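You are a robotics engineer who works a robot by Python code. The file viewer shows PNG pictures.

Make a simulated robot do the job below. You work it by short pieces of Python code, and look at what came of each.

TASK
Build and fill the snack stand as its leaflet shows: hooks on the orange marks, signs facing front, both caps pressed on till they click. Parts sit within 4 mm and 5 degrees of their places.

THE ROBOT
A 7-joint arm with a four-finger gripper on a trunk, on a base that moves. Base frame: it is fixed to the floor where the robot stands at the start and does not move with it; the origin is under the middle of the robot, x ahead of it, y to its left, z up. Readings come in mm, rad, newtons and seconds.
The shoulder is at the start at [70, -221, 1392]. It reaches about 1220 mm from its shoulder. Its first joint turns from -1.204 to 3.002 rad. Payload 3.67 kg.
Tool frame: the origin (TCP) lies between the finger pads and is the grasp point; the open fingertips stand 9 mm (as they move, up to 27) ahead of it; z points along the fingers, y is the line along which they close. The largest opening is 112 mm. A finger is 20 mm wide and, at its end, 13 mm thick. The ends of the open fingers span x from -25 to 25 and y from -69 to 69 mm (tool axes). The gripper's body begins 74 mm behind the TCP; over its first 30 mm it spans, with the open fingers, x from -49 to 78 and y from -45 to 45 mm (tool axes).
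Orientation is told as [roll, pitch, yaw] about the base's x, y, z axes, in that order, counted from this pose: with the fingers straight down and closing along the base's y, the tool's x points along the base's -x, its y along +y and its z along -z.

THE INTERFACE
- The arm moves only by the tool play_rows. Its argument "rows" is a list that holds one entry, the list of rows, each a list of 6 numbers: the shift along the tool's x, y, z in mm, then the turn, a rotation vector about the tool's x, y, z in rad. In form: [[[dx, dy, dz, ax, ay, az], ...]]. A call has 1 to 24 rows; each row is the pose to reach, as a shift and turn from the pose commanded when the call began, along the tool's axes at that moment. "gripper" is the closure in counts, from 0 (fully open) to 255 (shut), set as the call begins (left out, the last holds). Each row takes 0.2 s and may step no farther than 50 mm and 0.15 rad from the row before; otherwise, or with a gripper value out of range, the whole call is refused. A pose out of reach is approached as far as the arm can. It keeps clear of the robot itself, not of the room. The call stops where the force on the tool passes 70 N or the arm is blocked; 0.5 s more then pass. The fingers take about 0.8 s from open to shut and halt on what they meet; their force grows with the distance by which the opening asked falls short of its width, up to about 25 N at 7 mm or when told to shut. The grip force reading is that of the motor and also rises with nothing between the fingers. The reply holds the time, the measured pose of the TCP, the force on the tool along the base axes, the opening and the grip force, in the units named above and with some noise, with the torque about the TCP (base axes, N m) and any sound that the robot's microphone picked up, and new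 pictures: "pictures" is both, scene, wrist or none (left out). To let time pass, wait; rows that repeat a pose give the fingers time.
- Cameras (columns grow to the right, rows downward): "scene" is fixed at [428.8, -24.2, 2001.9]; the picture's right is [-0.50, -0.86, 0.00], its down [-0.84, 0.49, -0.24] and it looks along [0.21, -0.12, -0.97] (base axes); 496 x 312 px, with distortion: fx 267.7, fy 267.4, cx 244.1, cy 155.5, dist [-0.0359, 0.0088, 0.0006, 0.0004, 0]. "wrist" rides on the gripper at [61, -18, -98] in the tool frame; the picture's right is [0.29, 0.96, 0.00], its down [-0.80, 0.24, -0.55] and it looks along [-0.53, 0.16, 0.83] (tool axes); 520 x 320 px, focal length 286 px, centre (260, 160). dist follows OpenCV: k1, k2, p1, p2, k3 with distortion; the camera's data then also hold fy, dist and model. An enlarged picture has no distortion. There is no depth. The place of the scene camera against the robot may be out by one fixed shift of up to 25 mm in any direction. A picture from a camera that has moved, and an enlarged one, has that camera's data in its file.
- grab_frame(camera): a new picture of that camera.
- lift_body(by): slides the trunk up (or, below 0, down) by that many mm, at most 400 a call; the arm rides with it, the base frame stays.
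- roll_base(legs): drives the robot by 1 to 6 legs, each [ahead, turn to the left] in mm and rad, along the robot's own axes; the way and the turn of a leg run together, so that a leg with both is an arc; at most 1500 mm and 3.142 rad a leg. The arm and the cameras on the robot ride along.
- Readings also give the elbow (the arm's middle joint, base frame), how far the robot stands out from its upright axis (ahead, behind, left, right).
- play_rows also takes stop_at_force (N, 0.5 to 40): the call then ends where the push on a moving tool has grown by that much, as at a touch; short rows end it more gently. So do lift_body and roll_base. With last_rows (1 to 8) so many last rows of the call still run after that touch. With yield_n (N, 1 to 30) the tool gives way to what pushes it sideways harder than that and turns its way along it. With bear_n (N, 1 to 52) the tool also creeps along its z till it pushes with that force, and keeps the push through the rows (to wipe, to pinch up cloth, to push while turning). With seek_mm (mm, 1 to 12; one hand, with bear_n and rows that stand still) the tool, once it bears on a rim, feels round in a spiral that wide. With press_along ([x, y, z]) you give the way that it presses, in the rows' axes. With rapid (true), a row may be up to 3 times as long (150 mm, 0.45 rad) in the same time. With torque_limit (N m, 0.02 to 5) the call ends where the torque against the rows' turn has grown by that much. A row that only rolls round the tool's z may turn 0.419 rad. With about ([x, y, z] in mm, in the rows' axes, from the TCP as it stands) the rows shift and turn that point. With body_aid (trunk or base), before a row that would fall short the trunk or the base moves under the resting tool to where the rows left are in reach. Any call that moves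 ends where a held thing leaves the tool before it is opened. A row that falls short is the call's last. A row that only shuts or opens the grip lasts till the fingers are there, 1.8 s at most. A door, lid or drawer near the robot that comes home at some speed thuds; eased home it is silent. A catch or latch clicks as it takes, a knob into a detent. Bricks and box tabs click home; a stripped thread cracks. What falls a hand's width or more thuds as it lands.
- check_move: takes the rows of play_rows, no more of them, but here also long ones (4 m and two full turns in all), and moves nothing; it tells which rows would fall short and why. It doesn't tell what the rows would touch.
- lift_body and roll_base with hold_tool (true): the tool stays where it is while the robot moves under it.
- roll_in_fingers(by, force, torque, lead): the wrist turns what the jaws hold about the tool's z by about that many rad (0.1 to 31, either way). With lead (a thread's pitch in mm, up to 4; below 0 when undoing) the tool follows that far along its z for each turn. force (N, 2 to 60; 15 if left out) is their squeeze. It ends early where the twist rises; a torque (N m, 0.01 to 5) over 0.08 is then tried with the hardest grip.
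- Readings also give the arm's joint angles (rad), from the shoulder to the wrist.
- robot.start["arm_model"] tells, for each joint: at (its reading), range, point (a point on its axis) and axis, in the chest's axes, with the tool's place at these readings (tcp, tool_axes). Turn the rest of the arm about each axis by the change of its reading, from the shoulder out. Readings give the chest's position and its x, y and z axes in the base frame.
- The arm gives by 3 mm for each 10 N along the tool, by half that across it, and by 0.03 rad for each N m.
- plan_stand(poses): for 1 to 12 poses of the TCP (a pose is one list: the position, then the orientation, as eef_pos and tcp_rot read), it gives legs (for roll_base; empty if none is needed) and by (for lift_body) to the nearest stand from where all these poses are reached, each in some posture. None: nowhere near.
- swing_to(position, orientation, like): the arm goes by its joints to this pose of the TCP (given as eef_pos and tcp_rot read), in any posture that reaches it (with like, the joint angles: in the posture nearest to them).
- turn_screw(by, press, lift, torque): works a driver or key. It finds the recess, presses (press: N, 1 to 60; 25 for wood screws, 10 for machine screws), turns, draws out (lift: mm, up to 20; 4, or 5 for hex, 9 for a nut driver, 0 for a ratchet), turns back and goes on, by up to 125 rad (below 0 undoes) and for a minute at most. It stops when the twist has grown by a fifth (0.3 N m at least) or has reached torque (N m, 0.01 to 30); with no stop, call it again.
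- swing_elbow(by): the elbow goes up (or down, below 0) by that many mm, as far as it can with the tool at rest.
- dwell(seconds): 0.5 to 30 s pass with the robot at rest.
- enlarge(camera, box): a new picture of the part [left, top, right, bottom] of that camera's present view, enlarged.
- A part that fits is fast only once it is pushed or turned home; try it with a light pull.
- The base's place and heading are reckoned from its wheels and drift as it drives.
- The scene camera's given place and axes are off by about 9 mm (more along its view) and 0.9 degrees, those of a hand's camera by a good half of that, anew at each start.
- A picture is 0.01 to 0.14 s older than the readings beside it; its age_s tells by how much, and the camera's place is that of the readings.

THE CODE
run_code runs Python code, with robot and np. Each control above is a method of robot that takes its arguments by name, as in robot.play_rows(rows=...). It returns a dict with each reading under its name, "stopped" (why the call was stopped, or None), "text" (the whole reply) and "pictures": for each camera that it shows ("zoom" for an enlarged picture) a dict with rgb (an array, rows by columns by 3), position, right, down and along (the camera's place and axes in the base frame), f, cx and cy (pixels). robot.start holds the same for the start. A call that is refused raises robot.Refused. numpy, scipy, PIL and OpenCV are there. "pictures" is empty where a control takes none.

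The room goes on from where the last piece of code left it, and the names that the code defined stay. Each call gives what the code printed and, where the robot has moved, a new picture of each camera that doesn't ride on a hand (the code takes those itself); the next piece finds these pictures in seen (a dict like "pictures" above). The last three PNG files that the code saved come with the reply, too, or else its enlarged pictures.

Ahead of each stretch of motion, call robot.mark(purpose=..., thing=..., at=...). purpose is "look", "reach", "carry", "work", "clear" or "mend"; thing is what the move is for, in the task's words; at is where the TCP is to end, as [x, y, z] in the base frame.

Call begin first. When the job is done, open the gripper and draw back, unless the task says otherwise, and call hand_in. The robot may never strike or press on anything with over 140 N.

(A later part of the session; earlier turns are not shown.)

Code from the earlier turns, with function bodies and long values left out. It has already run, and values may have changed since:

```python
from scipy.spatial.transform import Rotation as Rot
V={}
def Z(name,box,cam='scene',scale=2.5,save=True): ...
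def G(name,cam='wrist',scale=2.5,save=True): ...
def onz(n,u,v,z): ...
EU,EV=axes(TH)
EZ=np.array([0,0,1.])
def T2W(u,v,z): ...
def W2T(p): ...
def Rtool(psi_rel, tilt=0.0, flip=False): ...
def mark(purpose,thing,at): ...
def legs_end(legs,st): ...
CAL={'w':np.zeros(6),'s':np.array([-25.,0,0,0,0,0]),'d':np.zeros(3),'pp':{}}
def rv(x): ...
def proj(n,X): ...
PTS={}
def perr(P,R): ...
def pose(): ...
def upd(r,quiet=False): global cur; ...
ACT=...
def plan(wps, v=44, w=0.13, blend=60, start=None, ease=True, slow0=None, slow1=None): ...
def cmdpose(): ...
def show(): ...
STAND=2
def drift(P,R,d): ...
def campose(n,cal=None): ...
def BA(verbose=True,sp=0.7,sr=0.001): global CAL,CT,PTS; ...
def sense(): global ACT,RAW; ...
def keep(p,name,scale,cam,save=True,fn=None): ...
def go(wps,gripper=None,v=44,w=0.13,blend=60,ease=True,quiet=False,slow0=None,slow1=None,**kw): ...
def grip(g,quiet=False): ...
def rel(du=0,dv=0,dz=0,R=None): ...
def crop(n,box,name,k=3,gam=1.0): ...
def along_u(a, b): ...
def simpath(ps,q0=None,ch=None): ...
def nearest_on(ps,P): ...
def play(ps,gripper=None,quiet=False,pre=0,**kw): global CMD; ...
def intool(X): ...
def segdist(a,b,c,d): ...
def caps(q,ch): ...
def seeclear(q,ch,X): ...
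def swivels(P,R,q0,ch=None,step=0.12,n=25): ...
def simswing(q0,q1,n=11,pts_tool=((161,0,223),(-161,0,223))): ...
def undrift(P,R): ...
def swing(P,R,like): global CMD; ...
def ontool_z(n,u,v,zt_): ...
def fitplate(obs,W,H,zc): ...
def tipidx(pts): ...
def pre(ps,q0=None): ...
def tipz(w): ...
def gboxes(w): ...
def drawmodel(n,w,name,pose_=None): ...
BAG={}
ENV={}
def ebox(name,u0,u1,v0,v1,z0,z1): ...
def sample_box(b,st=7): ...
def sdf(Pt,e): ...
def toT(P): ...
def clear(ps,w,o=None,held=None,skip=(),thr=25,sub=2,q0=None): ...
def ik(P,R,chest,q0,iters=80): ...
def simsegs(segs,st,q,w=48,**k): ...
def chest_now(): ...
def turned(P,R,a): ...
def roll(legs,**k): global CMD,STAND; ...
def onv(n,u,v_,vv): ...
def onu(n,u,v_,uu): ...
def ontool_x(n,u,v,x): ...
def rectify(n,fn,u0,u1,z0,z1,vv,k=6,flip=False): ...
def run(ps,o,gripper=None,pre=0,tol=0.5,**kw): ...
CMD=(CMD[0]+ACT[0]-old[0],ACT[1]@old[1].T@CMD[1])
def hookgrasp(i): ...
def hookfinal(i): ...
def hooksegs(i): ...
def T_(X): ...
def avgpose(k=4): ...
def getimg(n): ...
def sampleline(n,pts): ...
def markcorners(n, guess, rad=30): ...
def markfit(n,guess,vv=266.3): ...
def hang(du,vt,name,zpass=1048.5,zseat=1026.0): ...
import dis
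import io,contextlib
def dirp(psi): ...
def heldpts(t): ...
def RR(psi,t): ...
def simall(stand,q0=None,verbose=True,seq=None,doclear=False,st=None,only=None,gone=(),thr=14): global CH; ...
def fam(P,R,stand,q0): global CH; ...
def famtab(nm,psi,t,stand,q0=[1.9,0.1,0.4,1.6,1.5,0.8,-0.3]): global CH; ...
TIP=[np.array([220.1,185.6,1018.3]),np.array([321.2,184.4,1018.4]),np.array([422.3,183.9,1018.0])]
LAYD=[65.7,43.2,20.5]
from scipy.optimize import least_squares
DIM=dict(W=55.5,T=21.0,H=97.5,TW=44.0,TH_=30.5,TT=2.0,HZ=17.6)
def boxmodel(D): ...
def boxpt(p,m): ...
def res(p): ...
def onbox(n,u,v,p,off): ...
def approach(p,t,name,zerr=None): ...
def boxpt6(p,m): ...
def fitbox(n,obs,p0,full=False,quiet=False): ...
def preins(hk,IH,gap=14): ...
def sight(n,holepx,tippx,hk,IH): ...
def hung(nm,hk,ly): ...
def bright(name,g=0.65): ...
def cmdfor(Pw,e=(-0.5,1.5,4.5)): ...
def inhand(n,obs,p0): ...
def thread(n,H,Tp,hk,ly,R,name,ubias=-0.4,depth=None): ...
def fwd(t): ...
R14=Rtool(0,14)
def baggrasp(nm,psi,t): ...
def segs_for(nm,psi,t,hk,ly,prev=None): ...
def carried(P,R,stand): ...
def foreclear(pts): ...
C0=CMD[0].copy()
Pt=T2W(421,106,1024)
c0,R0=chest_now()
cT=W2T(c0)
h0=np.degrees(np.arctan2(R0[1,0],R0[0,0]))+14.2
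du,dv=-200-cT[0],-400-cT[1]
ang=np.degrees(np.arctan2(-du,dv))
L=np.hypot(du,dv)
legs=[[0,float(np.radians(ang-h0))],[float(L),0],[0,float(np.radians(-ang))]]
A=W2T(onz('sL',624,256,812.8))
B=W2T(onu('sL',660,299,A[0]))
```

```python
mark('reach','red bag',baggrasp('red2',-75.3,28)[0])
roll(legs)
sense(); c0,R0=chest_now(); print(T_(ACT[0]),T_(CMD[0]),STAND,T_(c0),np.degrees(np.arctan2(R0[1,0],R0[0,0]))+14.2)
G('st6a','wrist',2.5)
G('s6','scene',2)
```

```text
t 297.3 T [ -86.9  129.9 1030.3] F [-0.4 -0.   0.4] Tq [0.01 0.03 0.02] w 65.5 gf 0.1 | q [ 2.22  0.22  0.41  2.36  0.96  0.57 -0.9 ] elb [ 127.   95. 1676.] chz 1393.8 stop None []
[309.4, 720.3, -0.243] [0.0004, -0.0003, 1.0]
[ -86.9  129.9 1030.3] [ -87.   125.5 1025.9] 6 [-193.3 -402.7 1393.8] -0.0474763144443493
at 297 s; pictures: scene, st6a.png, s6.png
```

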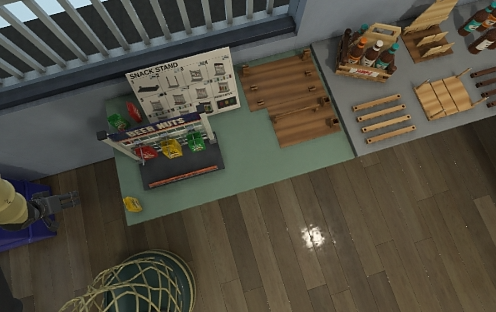

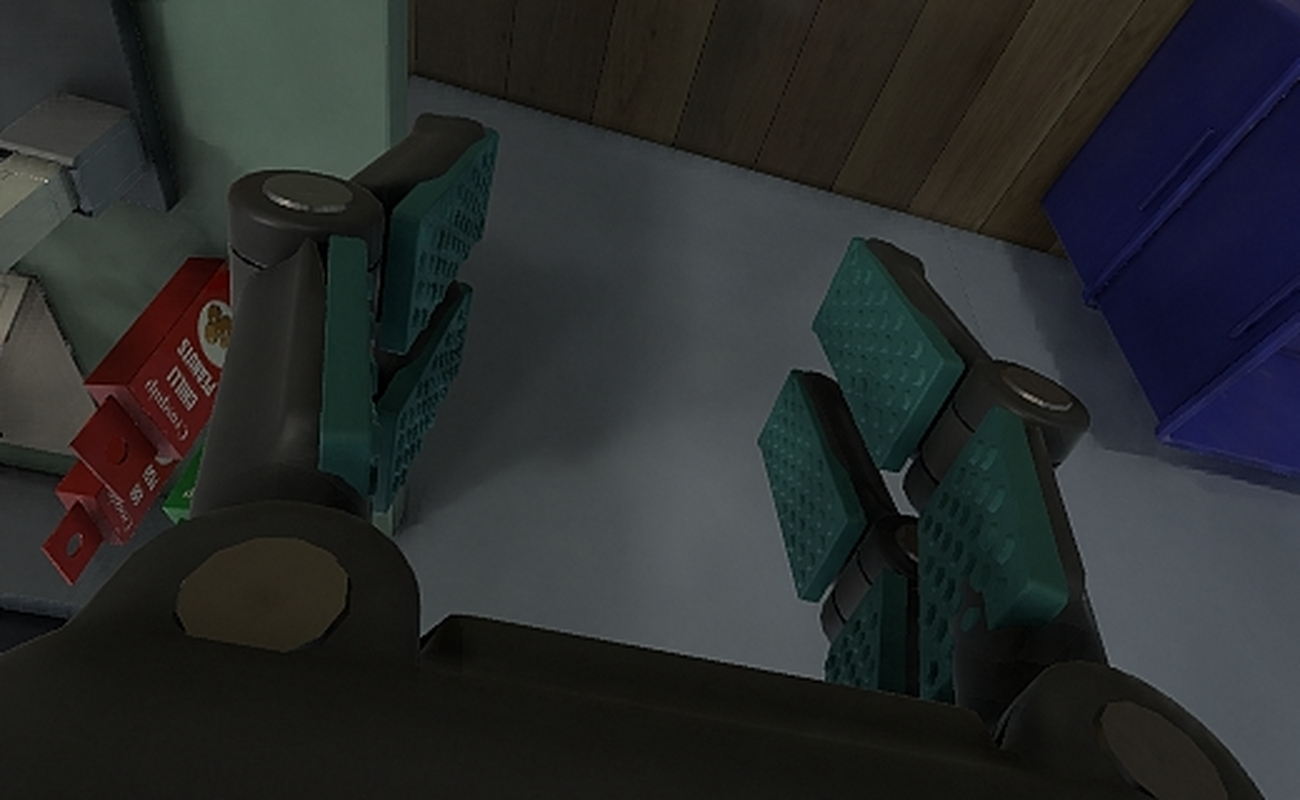

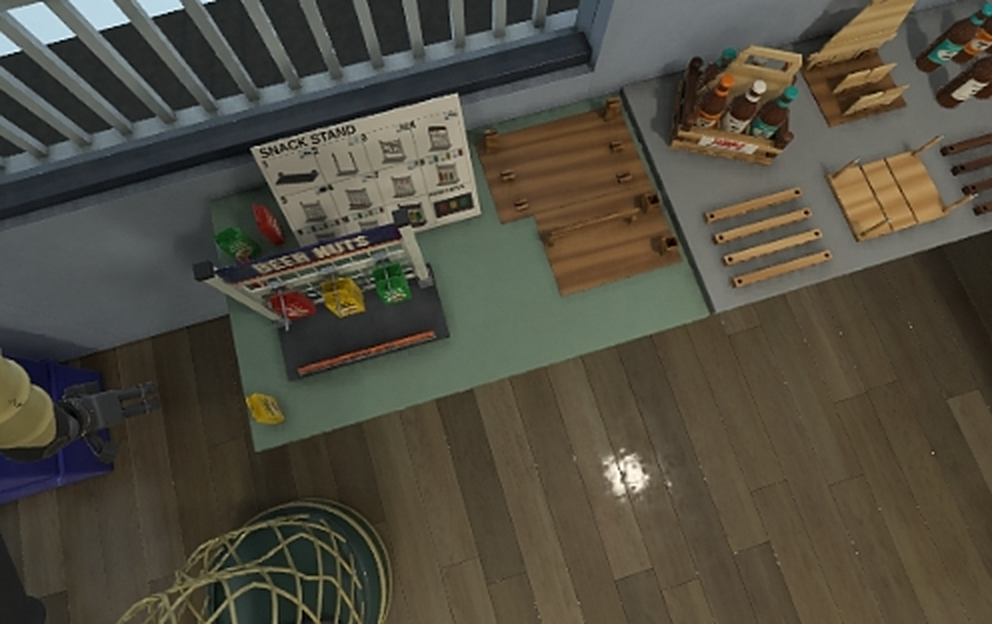

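```python
Z('st6z',[0,0,200,130],'wrist',2.5); bright('st6z')
Z('st6y',[0,95,200,240],'wrist',2.5); bright('st6y')
for k in ['baseBL','baseFL','sLbFR','sLbBR','sLtFR','sLtBR','r2tFR','r2tFL','r2bFR','r2bFL','r2tBR','g1tFR','g1tFL','y1tFR','y1tBR']: print(k,T_(np.array(PTS[k])))
print(CAL.keys(), CAL['d'])
b=io.StringIO()
with contextlib.redirect_stdout(b): dis.dis(sense)
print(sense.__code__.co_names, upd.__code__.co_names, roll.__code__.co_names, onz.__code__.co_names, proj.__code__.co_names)
```

```text
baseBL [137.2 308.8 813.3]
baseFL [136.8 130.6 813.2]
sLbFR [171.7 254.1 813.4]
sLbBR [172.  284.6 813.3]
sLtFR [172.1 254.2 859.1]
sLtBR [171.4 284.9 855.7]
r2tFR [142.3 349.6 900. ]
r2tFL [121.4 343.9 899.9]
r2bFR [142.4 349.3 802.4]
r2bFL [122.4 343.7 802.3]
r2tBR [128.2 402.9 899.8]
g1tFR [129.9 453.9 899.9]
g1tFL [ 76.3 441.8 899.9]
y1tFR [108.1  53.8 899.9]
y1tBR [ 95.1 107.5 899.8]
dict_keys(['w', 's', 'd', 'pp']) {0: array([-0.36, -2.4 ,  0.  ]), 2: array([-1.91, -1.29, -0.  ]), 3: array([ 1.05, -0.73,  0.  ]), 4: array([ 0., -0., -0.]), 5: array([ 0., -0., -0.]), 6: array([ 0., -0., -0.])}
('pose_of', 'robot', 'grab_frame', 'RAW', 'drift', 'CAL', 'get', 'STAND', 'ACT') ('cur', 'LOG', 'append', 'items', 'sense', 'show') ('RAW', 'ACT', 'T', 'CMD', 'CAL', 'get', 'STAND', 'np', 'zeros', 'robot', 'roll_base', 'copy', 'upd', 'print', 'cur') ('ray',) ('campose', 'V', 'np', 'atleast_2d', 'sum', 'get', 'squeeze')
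at 297 s; pictures: st6z.png, st6y.png
```

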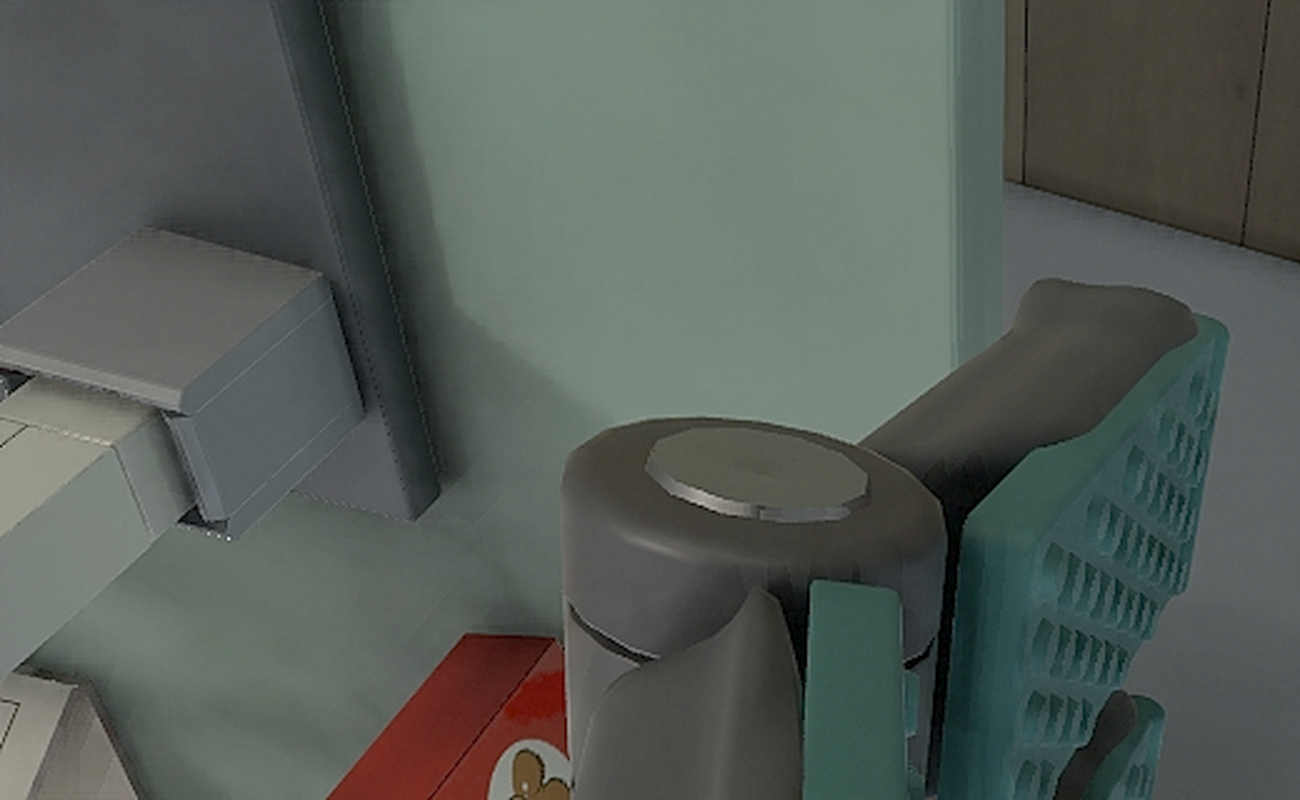

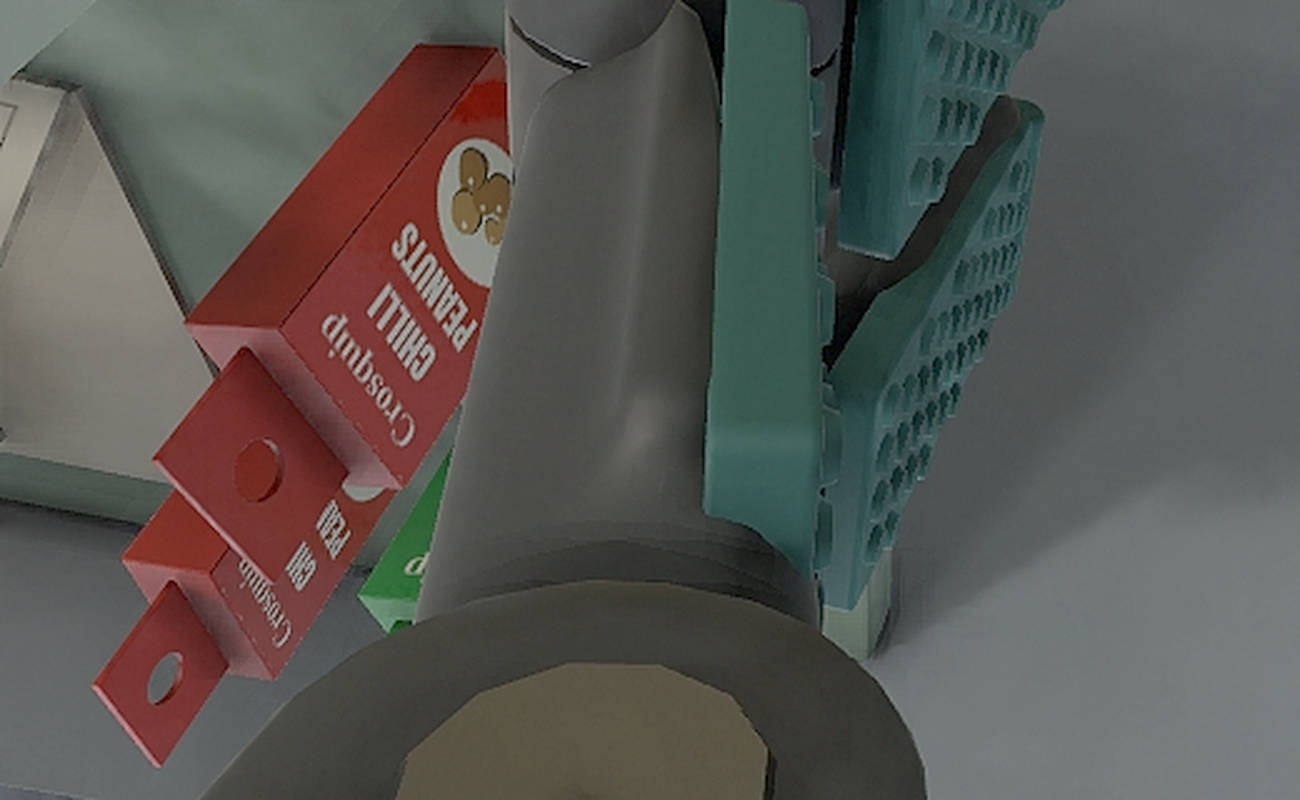

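```python
for k,n,px,z in [('baseBL','st6z',(412,520),813.3),('sLbFR','st6z',(150,226),813.4),('r2bFR','st6z',(467,634),802.3),('r2bFL','st6z',(556,638),802.3),('r2tFR','st6y',(186,324),901.3),('r2tFL','st6y',(281,327),901.3),('g1tFR','st6y',(358,597),901.3)]:
    X=W2T(onz(n,*px,z)); print(k,np.round(X,1),'known-meas',np.round(W2T(np.array(PTS[k]))-X,1))
print('base left edge',T_(onz('st6z',274,0,813.3)),T_(onz('st6z',412,520,813.3)))
print('table edge',T_(onz('st6z',952,5,802)),T_(onz('st6z',953,365,802)),T_(onz('st6y',866,658,802)))
print('wall/floor',T_(onz('st6a',411,76,0)),T_(onz('st6a',1060,254,0)))
print('sock FL',T_(onz('st6z',322,272,813.3)),'in st5:',T_(onz('st5z',818,610,813.3)),T_(onz('st5z',724,587,813.3)))
print('st5 base left edge',T_(onz('st5z',1207,250,813.3)),T_(onz('st5z',825,608,813.3)))
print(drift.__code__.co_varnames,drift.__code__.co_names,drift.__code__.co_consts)
dis.dis(drift)
```

```text
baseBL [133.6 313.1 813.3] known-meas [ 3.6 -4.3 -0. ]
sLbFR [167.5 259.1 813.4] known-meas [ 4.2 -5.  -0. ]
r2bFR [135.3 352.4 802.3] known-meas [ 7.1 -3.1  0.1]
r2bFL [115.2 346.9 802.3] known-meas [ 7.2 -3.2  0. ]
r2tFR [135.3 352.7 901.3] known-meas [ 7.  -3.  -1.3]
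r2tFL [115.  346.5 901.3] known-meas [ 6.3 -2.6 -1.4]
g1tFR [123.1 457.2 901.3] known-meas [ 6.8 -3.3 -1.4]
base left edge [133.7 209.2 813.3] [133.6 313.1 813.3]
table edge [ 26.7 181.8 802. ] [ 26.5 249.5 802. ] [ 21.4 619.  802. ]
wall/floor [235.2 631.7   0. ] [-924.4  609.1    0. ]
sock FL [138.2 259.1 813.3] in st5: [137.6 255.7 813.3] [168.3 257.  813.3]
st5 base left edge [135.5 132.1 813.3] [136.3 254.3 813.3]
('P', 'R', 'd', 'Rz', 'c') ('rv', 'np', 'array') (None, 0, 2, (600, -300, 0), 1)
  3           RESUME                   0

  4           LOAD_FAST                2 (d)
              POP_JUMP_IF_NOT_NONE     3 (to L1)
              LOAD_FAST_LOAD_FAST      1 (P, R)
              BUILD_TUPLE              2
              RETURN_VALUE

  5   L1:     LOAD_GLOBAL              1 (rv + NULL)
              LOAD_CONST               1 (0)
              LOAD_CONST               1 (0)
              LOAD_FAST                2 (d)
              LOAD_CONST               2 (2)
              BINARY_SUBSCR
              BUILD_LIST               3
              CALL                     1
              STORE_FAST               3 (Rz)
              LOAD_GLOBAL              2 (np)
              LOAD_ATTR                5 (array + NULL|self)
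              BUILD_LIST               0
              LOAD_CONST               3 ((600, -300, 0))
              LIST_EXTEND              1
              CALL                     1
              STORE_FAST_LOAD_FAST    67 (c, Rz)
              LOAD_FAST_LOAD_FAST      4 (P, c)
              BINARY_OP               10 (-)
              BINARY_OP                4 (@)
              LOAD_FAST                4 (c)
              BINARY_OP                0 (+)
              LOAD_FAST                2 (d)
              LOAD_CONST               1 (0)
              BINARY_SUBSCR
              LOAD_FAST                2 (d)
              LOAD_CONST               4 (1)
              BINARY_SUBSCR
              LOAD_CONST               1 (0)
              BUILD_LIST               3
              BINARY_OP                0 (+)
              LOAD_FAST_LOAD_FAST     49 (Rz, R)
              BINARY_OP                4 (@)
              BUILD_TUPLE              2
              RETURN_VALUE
at 297 s; pictures: none, as the robot has not moved
```

```python
def setdrift(st,Pmeas,Ptrue,ang):
    global CMD
    old=CAL['d'][st].copy()
    c=np.array([600,-300,0.]); Rz=rv([0,0,ang]); Rzo=rv([0,0,old[2]])
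    raw=Rzo.T@(Pmeas-c-np.array([old[0],old[1],0]))+c
    t_=Ptrue-(Rz@(raw-c)+c)
    new=np.array([t_[0],t_[1],ang])
    rawP=Rzo.T@(CMD[0]-c-np.array([old[0],old[1],0]))+c; rawR=Rzo.T@CMD[1]
    CAL['d'][st]=new
    P_,R_=drift(rawP,rawR,new)
    if isinstance(CMD,list): CMD[0],CMD[1]=P_,R_
    else: CMD=(P_,R_)
    sense()
print(type(CMD))
setdrift(6,T2W(153,259.1,813),T2W(153,256.4,813),-0.012)
print(CAL['d'][6],T_(ACT[0]),T_(CMD[0]),T_(chest_now()[0]))
print('sock FL',T_(onz('st6z',322,272,813.3)),'table',T_(onz('st6z',952,5,802)),T_(onz('st6y',866,658,802)))
p2=fitbox('st6y',dict(bR=(497,48),tR=(281,327),tL=(401,488),kR=(186,324),sR=(248,348),sL=(347,470),uR=(160,460),uL=(276,583),hole=(260,470)),[120,374,901.3,-75])
p1=fitbox('st6y',dict(tR=(210,572),tL=(276,678),kR=(123,560),sR=(177,581),sL=(229,667),uR=(98,686),uL=(162,766),hole=(166,678)),[172,486,901.3,-88])
```

```text
<class 'tuple'>
[-8.89  3.91 -0.01] [ -88.5  130.  1030.3] [ -88.6  125.7 1025.9] [-193.3 -402.7 1393.8]
sock FL [138.2 256.5 813.3] table [ 25.8 180.6 802. ] [ 25.7 617.9 802. ]
st6y box [121.5 376.7 899.8 -75.9] rms 1.7 | top rel TCP: right -188.6 ahead 262.3 up -130.5
st6y box [172.7 486.1 900.9 -88.5] rms 1.7 | top rel TCP: right -349.1 ahead 269.1 up -129.4
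at 297 s; pictures: none, as the robot has not moved
```

```python
def setbag(nm,u,v,yaw):
    BAG[nm]=(np.array([u,v,901.5]),yaw)
    ENV[nm]=(np.array([u,v,851.7]),np.array([28,11,50.]),np.radians(yaw)); ENV[nm+'.']=(np.array([u,v,917.5]),np.array([22,1.5,16.]),np.radians(yaw))
setbag('red2',121.5,376.5,-75.9); setbag('red1',173,486,-88.5); setbag('green1',97,460.5,12.5)
nm,psi,t='red2',-75.9,28
g,Rg=baggrasp(nm,psi,t); pg=g-Rg[:,2]*70-EZ*5-EV*3
wps=[(pg-Rg[:,2]*55,Rg,45),(pg,Rg)]
ps=plan(wps); o=pre(ps); c=clear(ps,66,o,thr=50)
ps_=ps+plan([(g,Rg)],start=ps[-1]); o_=pre(ps_); c=clear(ps_[-4:],66,o_[-4:],thr=50); print([round(foreclear(x[1])) for x in o_])
```

```text
rows 14 qend [ 1.97  0.2   0.33  1.7   1.64  0.84 -0.53] margin [0.75 0.59 2.15 0.17 1.19 1.13 2.13] ikerr 0.0000 elb [ 121.  152. 1558.] tip [479 986]
clear {('red2', 'hand'): (27, 13), ('green1', 'hand'): (44, 13)}
rows 18 qend [ 1.87  0.22  0.3   1.61  1.6   0.79 -0.54] margin [0.75 0.59 2.15 0.17 1.19 1.13 2.13] ikerr 0.0000 elb [ 130.  165. 1510.] tip [ 507 1003]
clear {('postL', 'hand'): (41, 2), ('green1', 'hand'): (22, 3), ('red2', 'hand'): (4, 1)}
[231, 221, 208, 196, 184, 172, 161, 152, 144, 139, 137, 115, 99, 92, 82, 65, 54, 48]
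at 297 s; pictures: none, as the robot has not moved
```

```python
mark('reach','red bag',g)
run(ps,o)
sense(); perr(pg,Rg)
G('r2a','wrist',2.5)
Z('r2z',[130,0,390,170],'wrist',2.5); bright('r2z')
```

```text
t 300.6 T [ 67.5 363.9 952.9] F [ 0.5 -0.3 -0.5] Tq [ 0.06 -0.04  0.02] w 65.5 gf 0.1 | q [ 1.97  0.21  0.33  1.69  1.63  0.84 -0.55] elb [ 122.  151. 1561.] chz 1393.6 stop None []
   err [2.  4.5 7.6] [ 7.8 -0.9  0.3] lean [0.0002, -0.0005]
at 301 s; pictures: scene, r2a.png, r2z.png
```

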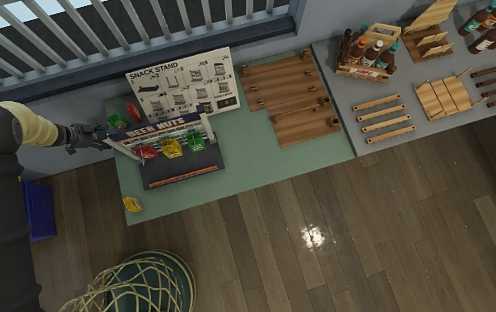

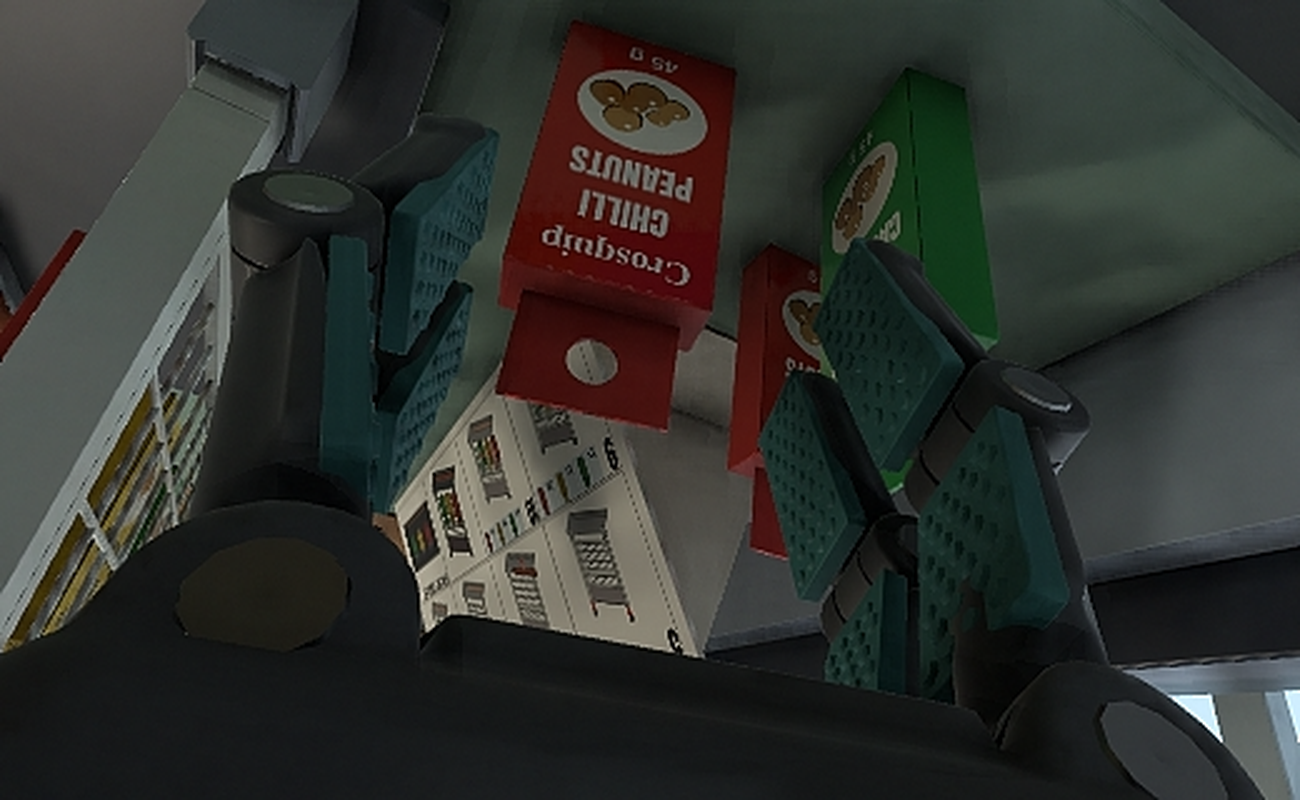

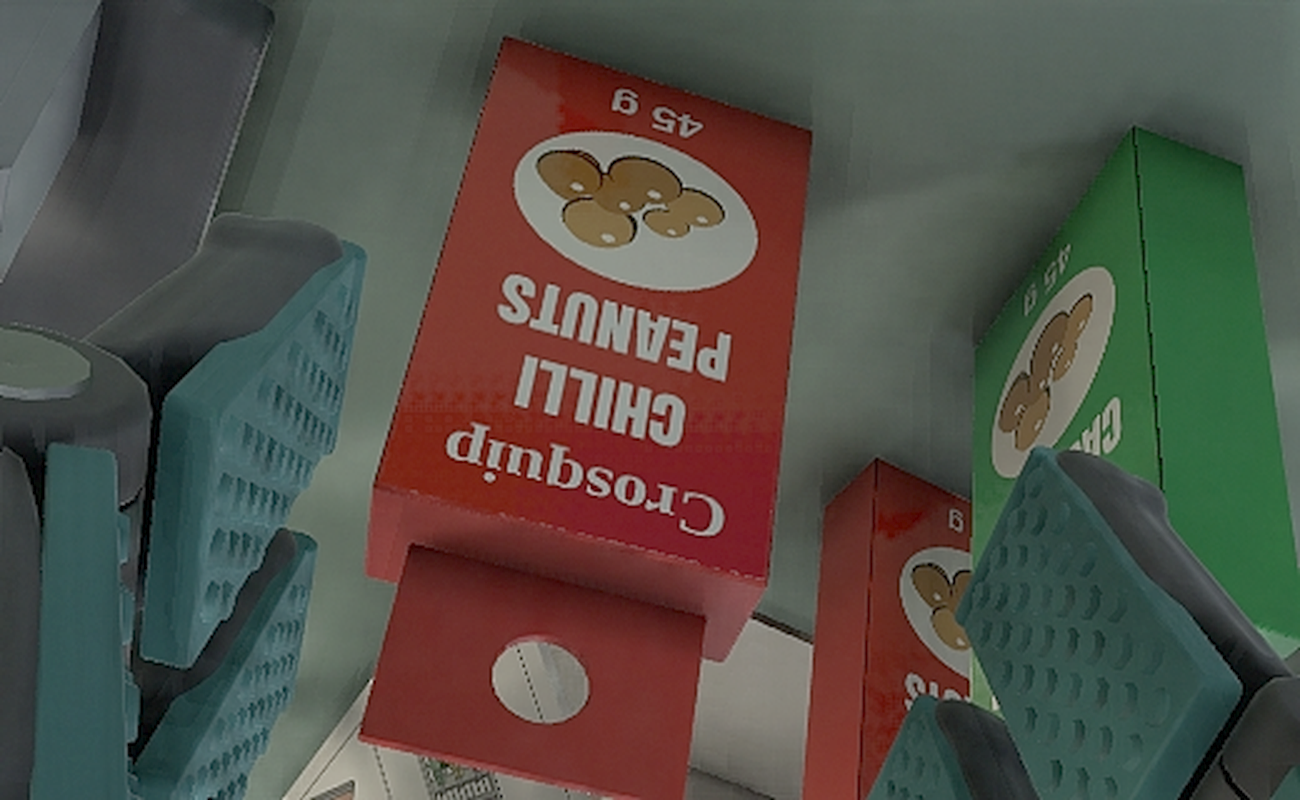

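```python
p=fitbox('r2z',dict(bR=(503,37),bL=(812,131),tR=(373,486),tL=(767,583),kR=(365,576),kL=(722,661),sR=(412,544),sL=(705,618),uR=(361,734),hole=(541,679)),[121,376,901.5,-76])
A,B,C=[W2T(onz('r2z',*q_,802)) for q_ in ((1135,127),(1243,165),(975,345))]; print(A,B,C,(B+C)/2,np.degrees(np.arctan2(*(C-A)[1::-1])))
print('base BL',T_(onz('r2z',274,12,813.3)), 'red1 bR',T_(onz('r2z',877,458,802)))
g,Rg=approach(p,28,'red bag',zerr=7.0)
G('r2b','wrist',2.5)
```

```text
r2z box [123.  373.  902.5 -75.1] rms 1.9 | top rel TCP: right 7.4 ahead 56.8 up -50.4
[ 74.94 442.59 802.  ] [ 70.14 463.   802.  ] [127.85 452.84 802.  ] [ 98.99 457.92 802.  ] 10.960249511146543
base BL [129.6 308.7 813.3] red1 bR [166.6 457.2 802. ]
t 302.9 T [101.1 366.1 889.9] F [ 0.3 -0.4 -0.7] Tq [-0.01 -0.    0.01] w 65.5 gf 0.0 | q [ 1.87  0.22  0.3   1.63  1.56  0.78 -0.53] elb [ 133.  166. 1512.] chz 1393.7 stop None []
   err [4.1 3.9 7.4] [ 6.6 -0.6 -0.7] lean [0.0001, -0.0004]
arrival: right 1.0 ahead 1.9 up 0.4
at 303 s; pictures: scene, r2b.png
```

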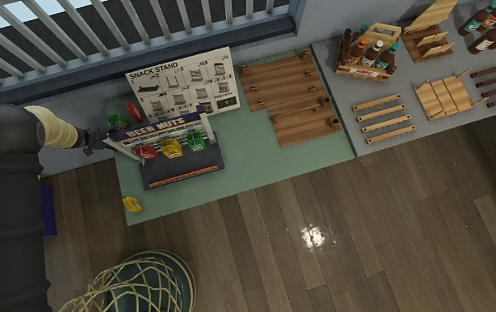

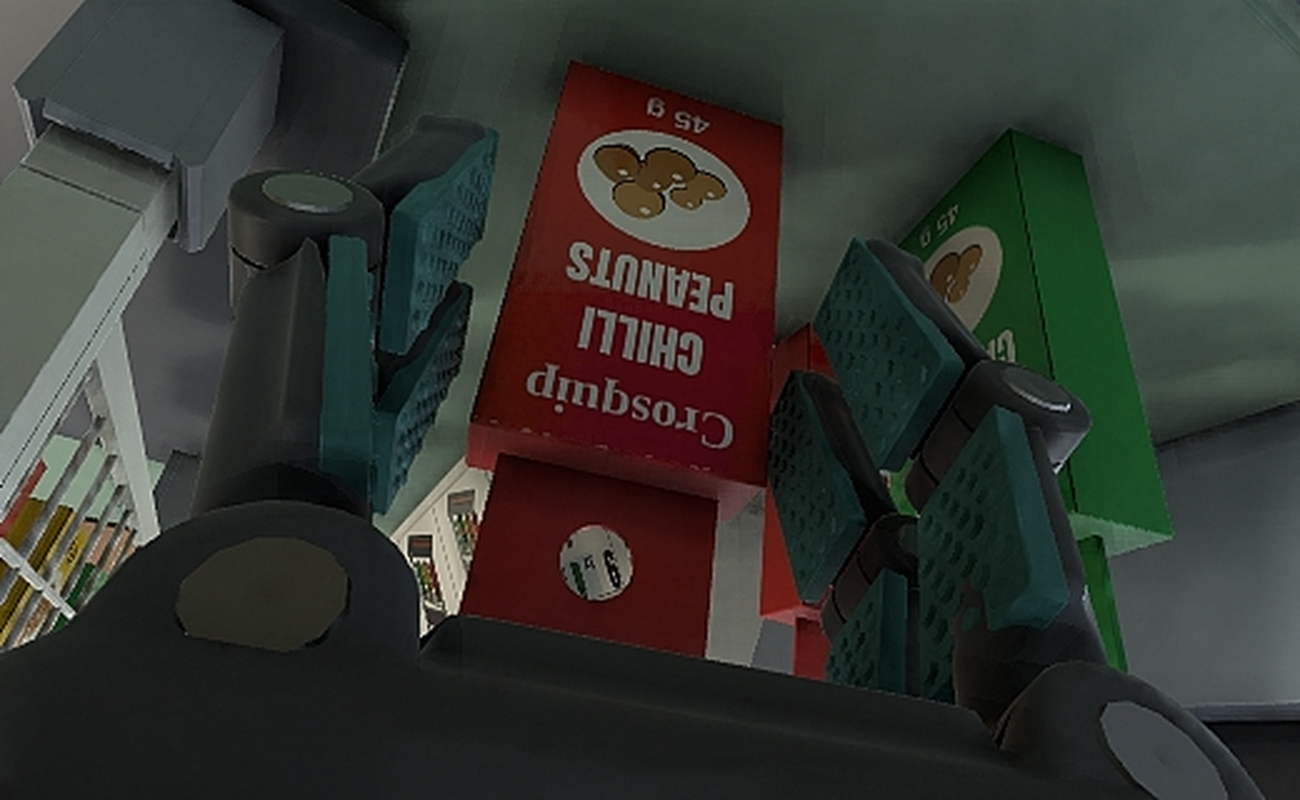

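```python
IH=inhand('r2b',dict(bR=(572,61),bL=(783,127),tR=(471,423),tL=(767,488),kR=(467,465),kL=(730,518),sR=(501,453),sL=(718,501),hole=(596,563)),p)
grip(139); sense()
G('r2c','wrist',2.5,save=False)
ENV.pop('red2'); ENV.pop('red2.')
setbag('green1',99,458,11.5)
R28=Rtool(0,28)
P0=CMD[0].copy()
pin=cmdfor(preins(0,IH,gap=18),(0.5,4.5,6.5))
mid=lambda u,v,z,p_,t_,b=70: (T2W(u,v,z),Rtool(p_,t_),b)
wps=[(P0+EZ*40-dirp(-75)*12,Rg,25),mid(35,325,970,-72,28,55),mid(35,150,1035,-45,26,70),mid(175,118,1015,-5,28,40),(pin-EV*18,R28,16),(pin,R28)]
ps=plan(wps,slow0=(10,15)); o=pre(ps); c=clear(ps,55,o,held=heldpts(28),thr=35); print([round(foreclear(x[1])) for x in o])
```

```text
r2b box [125.1 373.3 899.9 -74.9] rms 1.8 | top rel TCP: right 1.6 ahead 25.7 up 10.1
t 303.8 T [ 99.1 367.8 889.5] F [0.3 0.2 0.9] Tq [ 0.01 -0.05  0.01] w 55.2 gf 13.9 | q [ 1.87  0.22  0.3   1.63  1.56  0.79 -0.53] elb [ 131.  165. 1513.] chz 1393.7 stop None ['mean force: [-0.21, -0.22, 0.24]']
   err [2.1 5.6 7. ] [ 5.9 -1.8  1. ] lean [0.0001, -0.0004]
rows 18 qend [ 2.31  0.67 -0.18  2.32 -0.03  0.56 -0.66] margin [0.64 0.58 2.23 0.07 1.27 1.17 2.34] ikerr 0.0000 elb [ 355.  -10. 1639.] tip [847 997]
clear {('table', 'held'): (8, 0), ('green1', 'hand'): (29, 0), ('hook0', 'held'): (19, 17)}
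[50, 56, 71, 98, 121, 130, 142, 159, 171, 175, 175, 173, 174, 178, 183, 185, 180, 170]
at 304 s; pictures: scene
```

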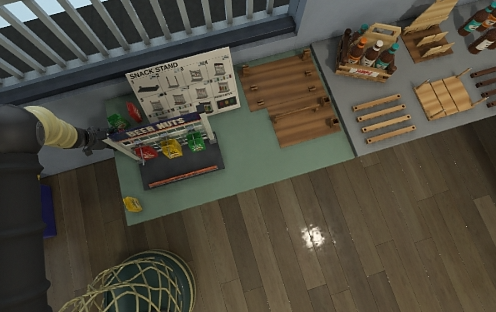

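```python
mark('carry','red bag',T2W(TIP[0][0],TIP[0][1]+LAYD[1]-25,985))
run(ps,o)
sense(); print(T_(ACT[0]),T_(preins(0,IH,18)))
G('r2d','wrist',2.5)
Z('r2e',[170,170,310,270],'wrist',2)
```

```text
t 308.2 T [222.1 142.2 989.6] F [-0.7  1.  -1.3] Tq [-0.03  0.03  0.01] w 55.2 gf 13.5 | q [ 2.33  0.68 -0.18  2.31 -0.02  0.53 -0.69] elb [ 357.  -13. 1643.] chz 1393.7 stop None []
   err [2.8 4.8 5.8] [ 0.9 -0.9  1.8] lean [0.0002, -0.0009]
[222.1 142.2 989.6] [219.8 141.9 990.3]
at 308 s; pictures: scene, r2d.png, r2e.png
```

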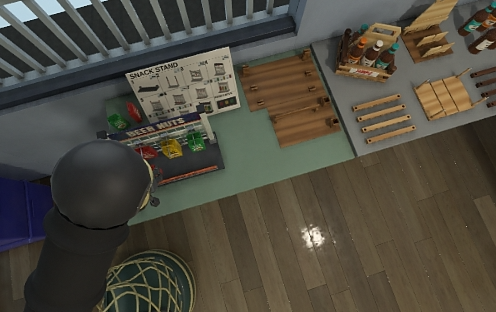

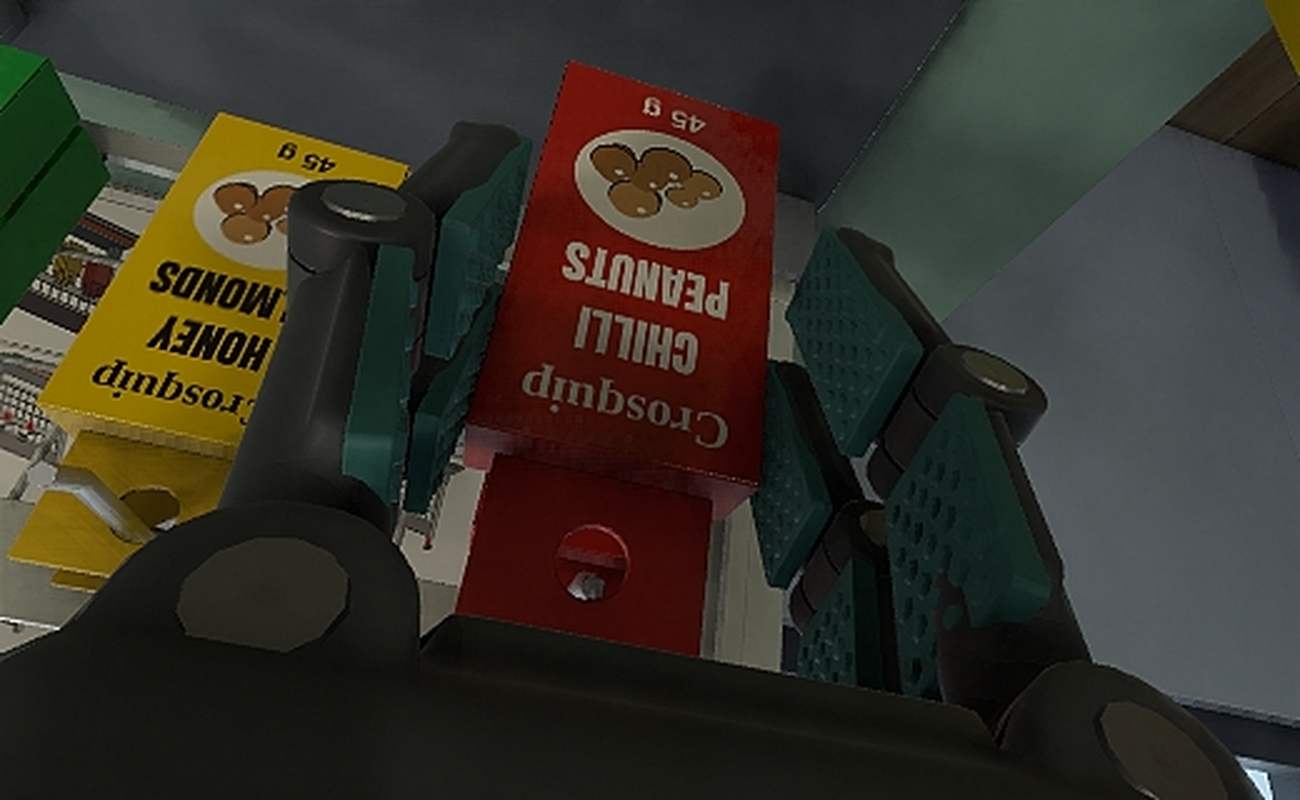

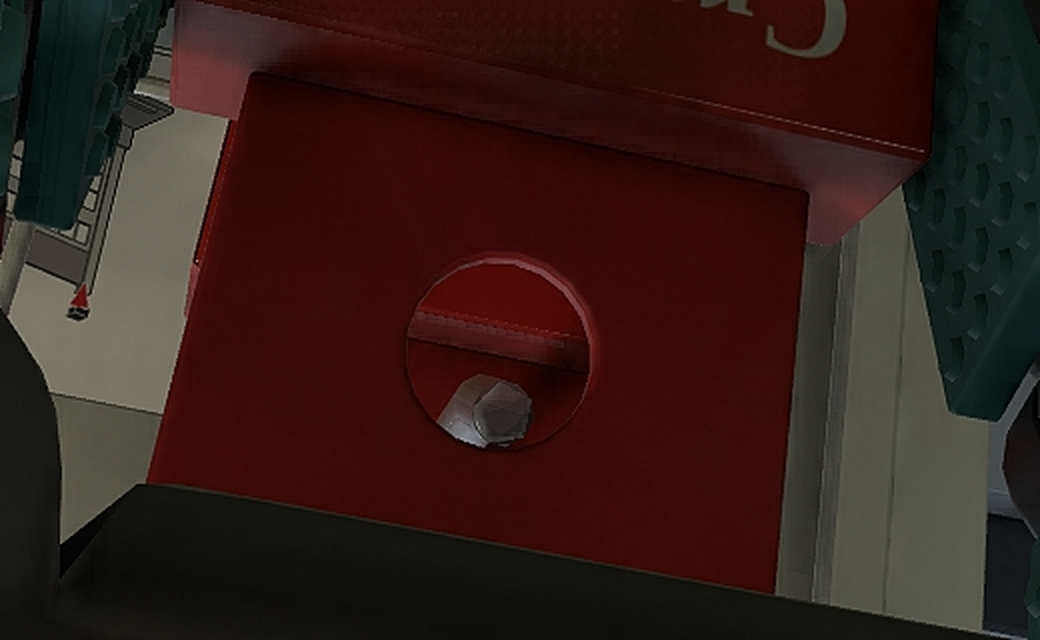

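```python
Z('r2t',[0,165,80,225],'wrist',1.5); bright('r2t',0.8)
```

```text
at 308 s; pictures: r2t.png
```

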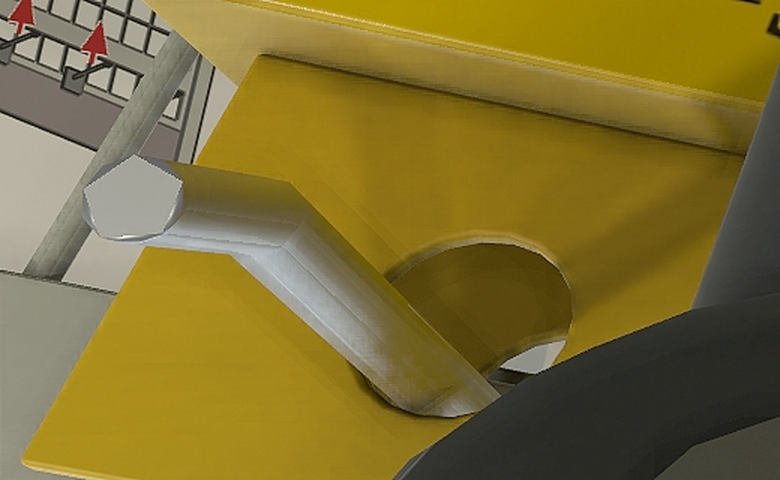

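```python
def regtips(obs):
    f=lambda d: np.concatenate([(np.array(proj(n,T2W(*(TIP[k]+d))))-px)/ (V[n]['f']*V[n]['scale']/700) for n,k,px in obs])
    s=least_squares(f,[0,0,0]); print('tips are at nominal +',np.round(s.x,1),'res',np.round(s.fun,1)); return s.x
d6=regtips([('r2e',0,(502,413)),('r2t',1,(132,199))])
pin_=fitbox('r2d',dict(bR=(569,61),bL=(779,127),tR=(467,424),tL=(759,488),kR=(464,464),kL=(724,516),sR=(495,453),sL=(713,498),hole=(592,563)),[222,167,1000,0])
pin_=fitbox('r2e',dict(tL=(929,155),kR=(173,105),kL=(828,246),sR=(252,71),sL=(808,195),hole=(501,350)),[222,167,1000,0])
py=fitbox('r2d',dict(bR=(219,112),bL=(411,164),tR=(38,405),sR=(78,432),uR=(10,556)),[321,227,995,0])
```

```text
tips are at nominal + [-1.2 -2.7 -1.5] res [ 0.1 -0.3 -0.   0.2]
r2d box [222.1 167.9 999.4   1. ] rms 2.4 | top rel TCP: right -0.9 ahead 22.2 up 9.8
r2e box [222.2 168.6 999.2   0.9] rms 4.5 | top rel TCP: right -0.9 ahead 22.9 up 9.7
r2d box [319.9 225.3 993.1   0.9] rms 2.4 | top rel TCP: right 97.8 ahead 78.0 up 3.6
at 308 s; pictures: none, as the robot has not moved
```

```python
setdrift(6,T2W(270+d6[0],185+d6[1],1000),T2W(270,185,1000),-0.012)
def tcpof(n): return drift(V[n]['tcp'],V[n]['R'],CAL['d'].get(V[n]['stand']))[0]
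def fitbox(n,obs,p0,full=False,quiet=False):
    M=boxmodel(DIM)
    f=lambda p: np.concatenate([np.array(proj(n,boxpt6(p,M[k])))-obs[k] for k in obs])
    s=least_squares(f,list(p0[:4])+([0,0] if full else []))
    p=s.x; d=dirp(p[3]); rel_=T2W(*p[:3])-tcpof(n)
    if not quiet: print(n,'box',np.round(p,1),'rms %.1f'%np.sqrt(np.mean(s.fun**2)),'| top rel TCP: right %.1f ahead %.1f up %.1f'%(rel_@np.cross(d,EZ),rel_@d,rel_[2]))
    return p
def inhand(n,obs,p0):
    p=fitbox(n,obs,p0); d=dirp(p[3]); rel_=T2W(*p[:3])-tcpof(n)
    return dict(right=0.3,ahead=float(rel_@d),up=float(rel_[2]))
def sight(n,holepx,tippx,hk,IH):
    A=W2T(tcpof(n))
    H=W2T(onv(n,*holepx,A[1]+IH['ahead'])); Tp=W2T(onv(n,*tippx,TIP[hk][1]))
    print('tcp',np.round(A,1),'hole',np.round(H,1),'tip',np.round(Tp,1),'nominal',TIP[hk],'tip-hole',np.round(Tp-H,1))
    return H,Tp
def thread(n,H,Tp,hk,ly,R,name,ubias=-0.4,depth=None):
    C0=CMD[0].copy(); du=Tp[0]-H[0]; dz=Tp[2]-H[2]; gap=Tp[1]-H[1]; D=LAYD[ly] if depth is None else depth; L=gap+D
    def Pq(s,z): return (C0+EU*(du*min(1,s/max(gap-5,1))+ubias*s/80)+EV*s+EZ*z,R)
    zt=dz-0.8; zr=dz-3.2; zf=dz-5.8
    N=int(np.ceil((L-1.5)/5.0)); S=np.linspace(0,L-1.5,N+1)[1:]
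    ps=[]
    for s in S:
        z=np.interp(s,[0,max(gap-5,1),gap+3,gap+14,L-7,L] if L-7>gap+14 else [0,max(gap-5,1),gap+3,gap+12,gap+13,L],[0,zt,zt,zr,zr,zr-1.5])
        ps.append(Pq(s,z))
    ps+=[Pq(L,zf)]
    mark('carry',name,ps[-1][0])
    r=play(ps,stop_at_force=3)
    sense(); print('rows',len(ps),'hole now',np.round(W2T(ACT[0])+H-W2T(tcpof(n)),1),'aim',np.round(Tp+[0,D,-5.8],1))
    return r
regtips([('r2e',0,(502,413)),('r2t',1,(132,199))])
IH=inhand('r2d',dict(bR=(569,61),bL=(779,127),tR=(467,424),tL=(759,488),kR=(464,464),kL=(724,516),sR=(495,453),sL=(713,498),hole=(592,563)),[222,167,1000,0])
H,Tp=sight('r2e',(498,356),(502,413),0,IH)
print(T_(CMD[0]),T_(ACT[0]), np.round(Rot.from_matrix(R28.T@CMD[1]).as_rotvec(),4))
```

```text
tips are at nominal + [ 0.   0.  -1.5] res [ 0.1 -0.3 -0.   0.2]
r2d box [223.3 170.6 999.4   1. ] rms 2.4 | top rel TCP: right 0.5 ahead 25.7 up 9.8
tcp [223.2 144.9 989.6] hole [ 223.2  170.6 1016.8] tip [ 220.1  185.6 1016.9] nominal [ 220.1  185.6 1018.3] tip-hole [-3.1 15.   0.1]
[220.5 140.1 983.8] [223.2 144.9 989.6] [ 0. -0.  0.]
at 308 s; pictures: none, as the robot has not moved
```

```python
r=thread('r2e',H,Tp,0,1,R28,'red bag',depth=42.9,ubias=0.0)
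G('r2f','wrist',2.5)
```

```text
t 311.1 T [219.  203.5 984.8] F [-0.3  0.1 -0.6] Tq [0.01 0.   0.  ] w 55.2 gf 14.3 | q [ 2.28  0.63 -0.1   2.2   0.06  0.46 -0.7 ] elb [ 336.    9. 1637.] chz 1393.7 stop None []
   err [1.6 5.6 6.7] [ 3.9 -0.9  0.7] lean [0.0001, -0.0006]
rows 13 hole now [ 219.   229.3 1012. ] aim [ 220.1  228.5 1011.1]
at 311 s; pictures: scene, r2f.png
```

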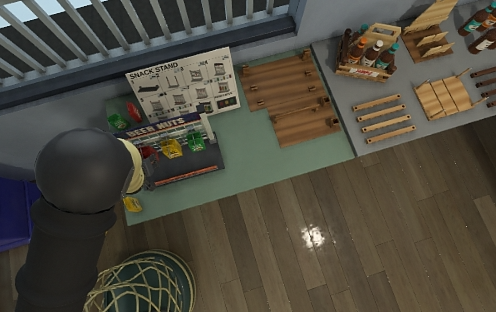

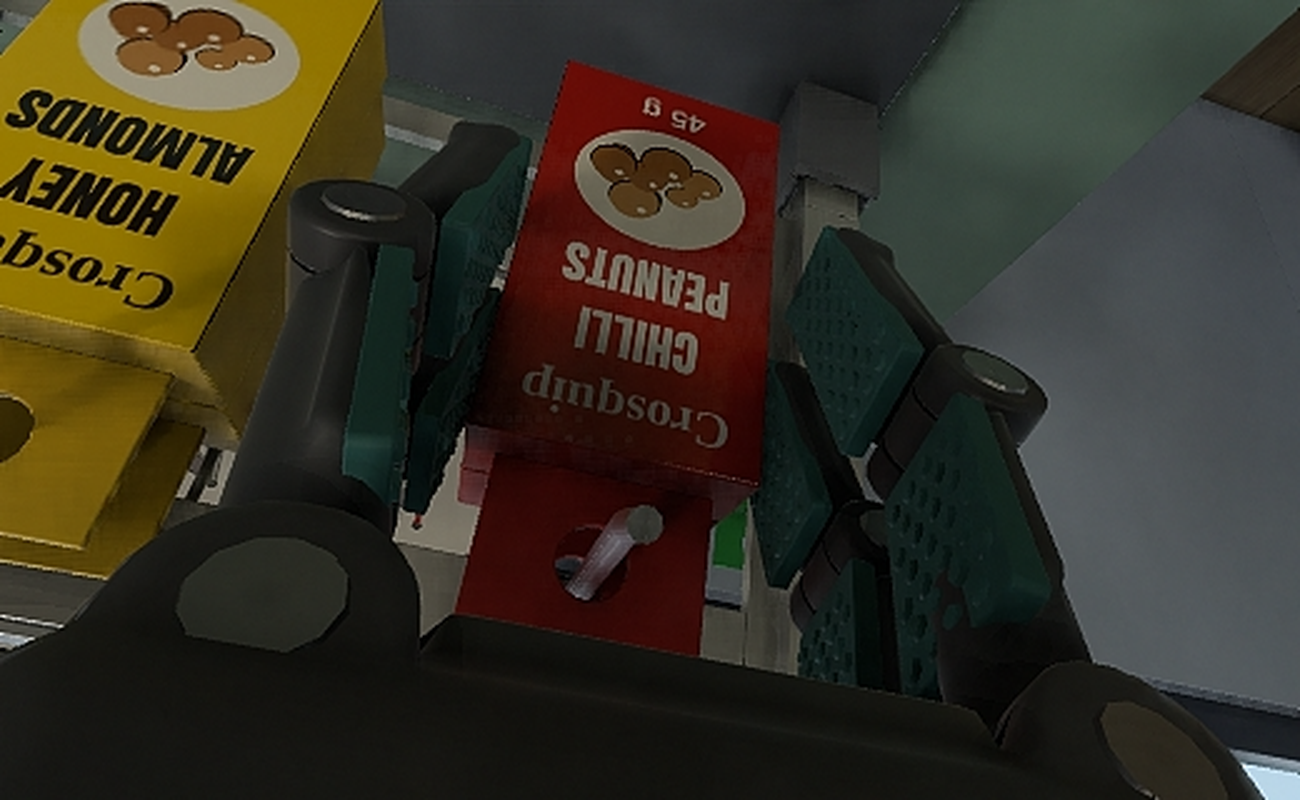

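```python
mark('clear','red bag',T2W(220,125,1003))
grip(104); sense()
G('r2g','wrist',2.5)
hung('red2',0,1)
setbag('green1',100.2,460.7,11.5); setbag('red1',177.7,487.9,-88.5)
nm,psi,t='green1',11.5,3
g,Rg=baggrasp(nm,psi,t); pg=g-Rg[:,2]*70-EZ*6.5-EV*4.5-EU*2
C0=CMD[0].copy()
wps=[(C0-EV*80+EZ*22,R28,22),mid(25,128,1015,3,12,90),mid(30,400,1015,psi,t,70),(pg-Rg[:,2]*40,Rg,32),(pg,Rg)]
ps=plan(wps,slow0=(10,16)); o=pre(ps); c=clear(ps,66,o,thr=35)
ps_=ps+plan([(g,Rg)],start=ps[-1]); o_=pre(ps_); c=clear(ps_[-4:],66,o_[-4:],thr=50); print([round(foreclear(x[1])) for x in o_])
for x in o_[::2]: print(np.round(x[0],2))
```

```text
t 311.7 T [219.4 202.7 984.5] F [-0.1 -0.3  0.2] Tq [ 0.01 -0.03 -0.03] w 66.7 gf 0.2 | q [ 2.28  0.63 -0.1   2.2   0.06  0.45 -0.7 ] elb [ 338.    7. 1636.] chz 1393.7 stop None ['mean force: [0.07, 0.12, -0.14]']
   err [2.1 4.8 6.4] [3.6 0.9 1. ] lean [0.0, -0.0006]
rows 18 qend [ 1.97 -0.04 -0.2   1.46  0.45 -0.51 -0.63] margin [0.61 0.27 2.36 0.11 2.34 1.43 2.28] ikerr 0.0001 elb [  14.  159. 1564.] tip [ 843 1051]
clear {('postL', 'hand'): (28, 0), ('hook0', 'hand'): (11, 0), ('hung_yel3', 'hand'): (30, 0), ('hung_red3', 'hand'): (13, 0), ('hung_yel2', 'hand'): (21, 0), ('hung_red2', 'hand'): (4, 0), ('green1', 'hand'): (8, 17), ('red1', 'hand'): (33, 17)}
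rows 22 qend [ 1.86 -0.03 -0.2   1.37  0.46 -0.49 -0.63] margin [0.61 0.27 2.36 0.11 2.34 1.43 2.28] ikerr 0.0001 elb [  20.  175. 1507.] tip [ 843 1070]
clear {('red1', 'hand'): (11, 3), ('green1', 'hand'): (-1, 3)}
[113, 125, 150, 183, 169, 156, 146, 129, 106, 81, 67, 66, 74, 88, 86, 77, 67, 63, 58, 51, 45, 42]
[ 2.28  0.64 -0.1   2.22  0.06  0.47 -0.7 ]
[ 2.33  0.67 -0.15  2.3   0.03  0.52 -0.71]
[ 2.33  0.57 -0.12  2.4   0.12  0.55 -0.7 ]
[ 2.29  0.33  0.01  2.39  0.34  0.43 -0.64]
[ 2.29  0.09  0.04  2.23  0.5   0.14 -0.63]
[ 2.25 -0.04 -0.03  2.02  0.53 -0.12 -0.63]
[ 2.18 -0.12 -0.12  1.78  0.5  -0.36 -0.61]
[ 2.07 -0.09 -0.19  1.56  0.46 -0.52 -0.61]
[ 1.99 -0.04 -0.2   1.48  0.45 -0.52 -0.63]
[ 1.95 -0.04 -0.2   1.45  0.45 -0.5  -0.63]
[ 1.87 -0.03 -0.2   1.38  0.46 -0.49 -0.63]
at 312 s; pictures: scene, r2g.png
```

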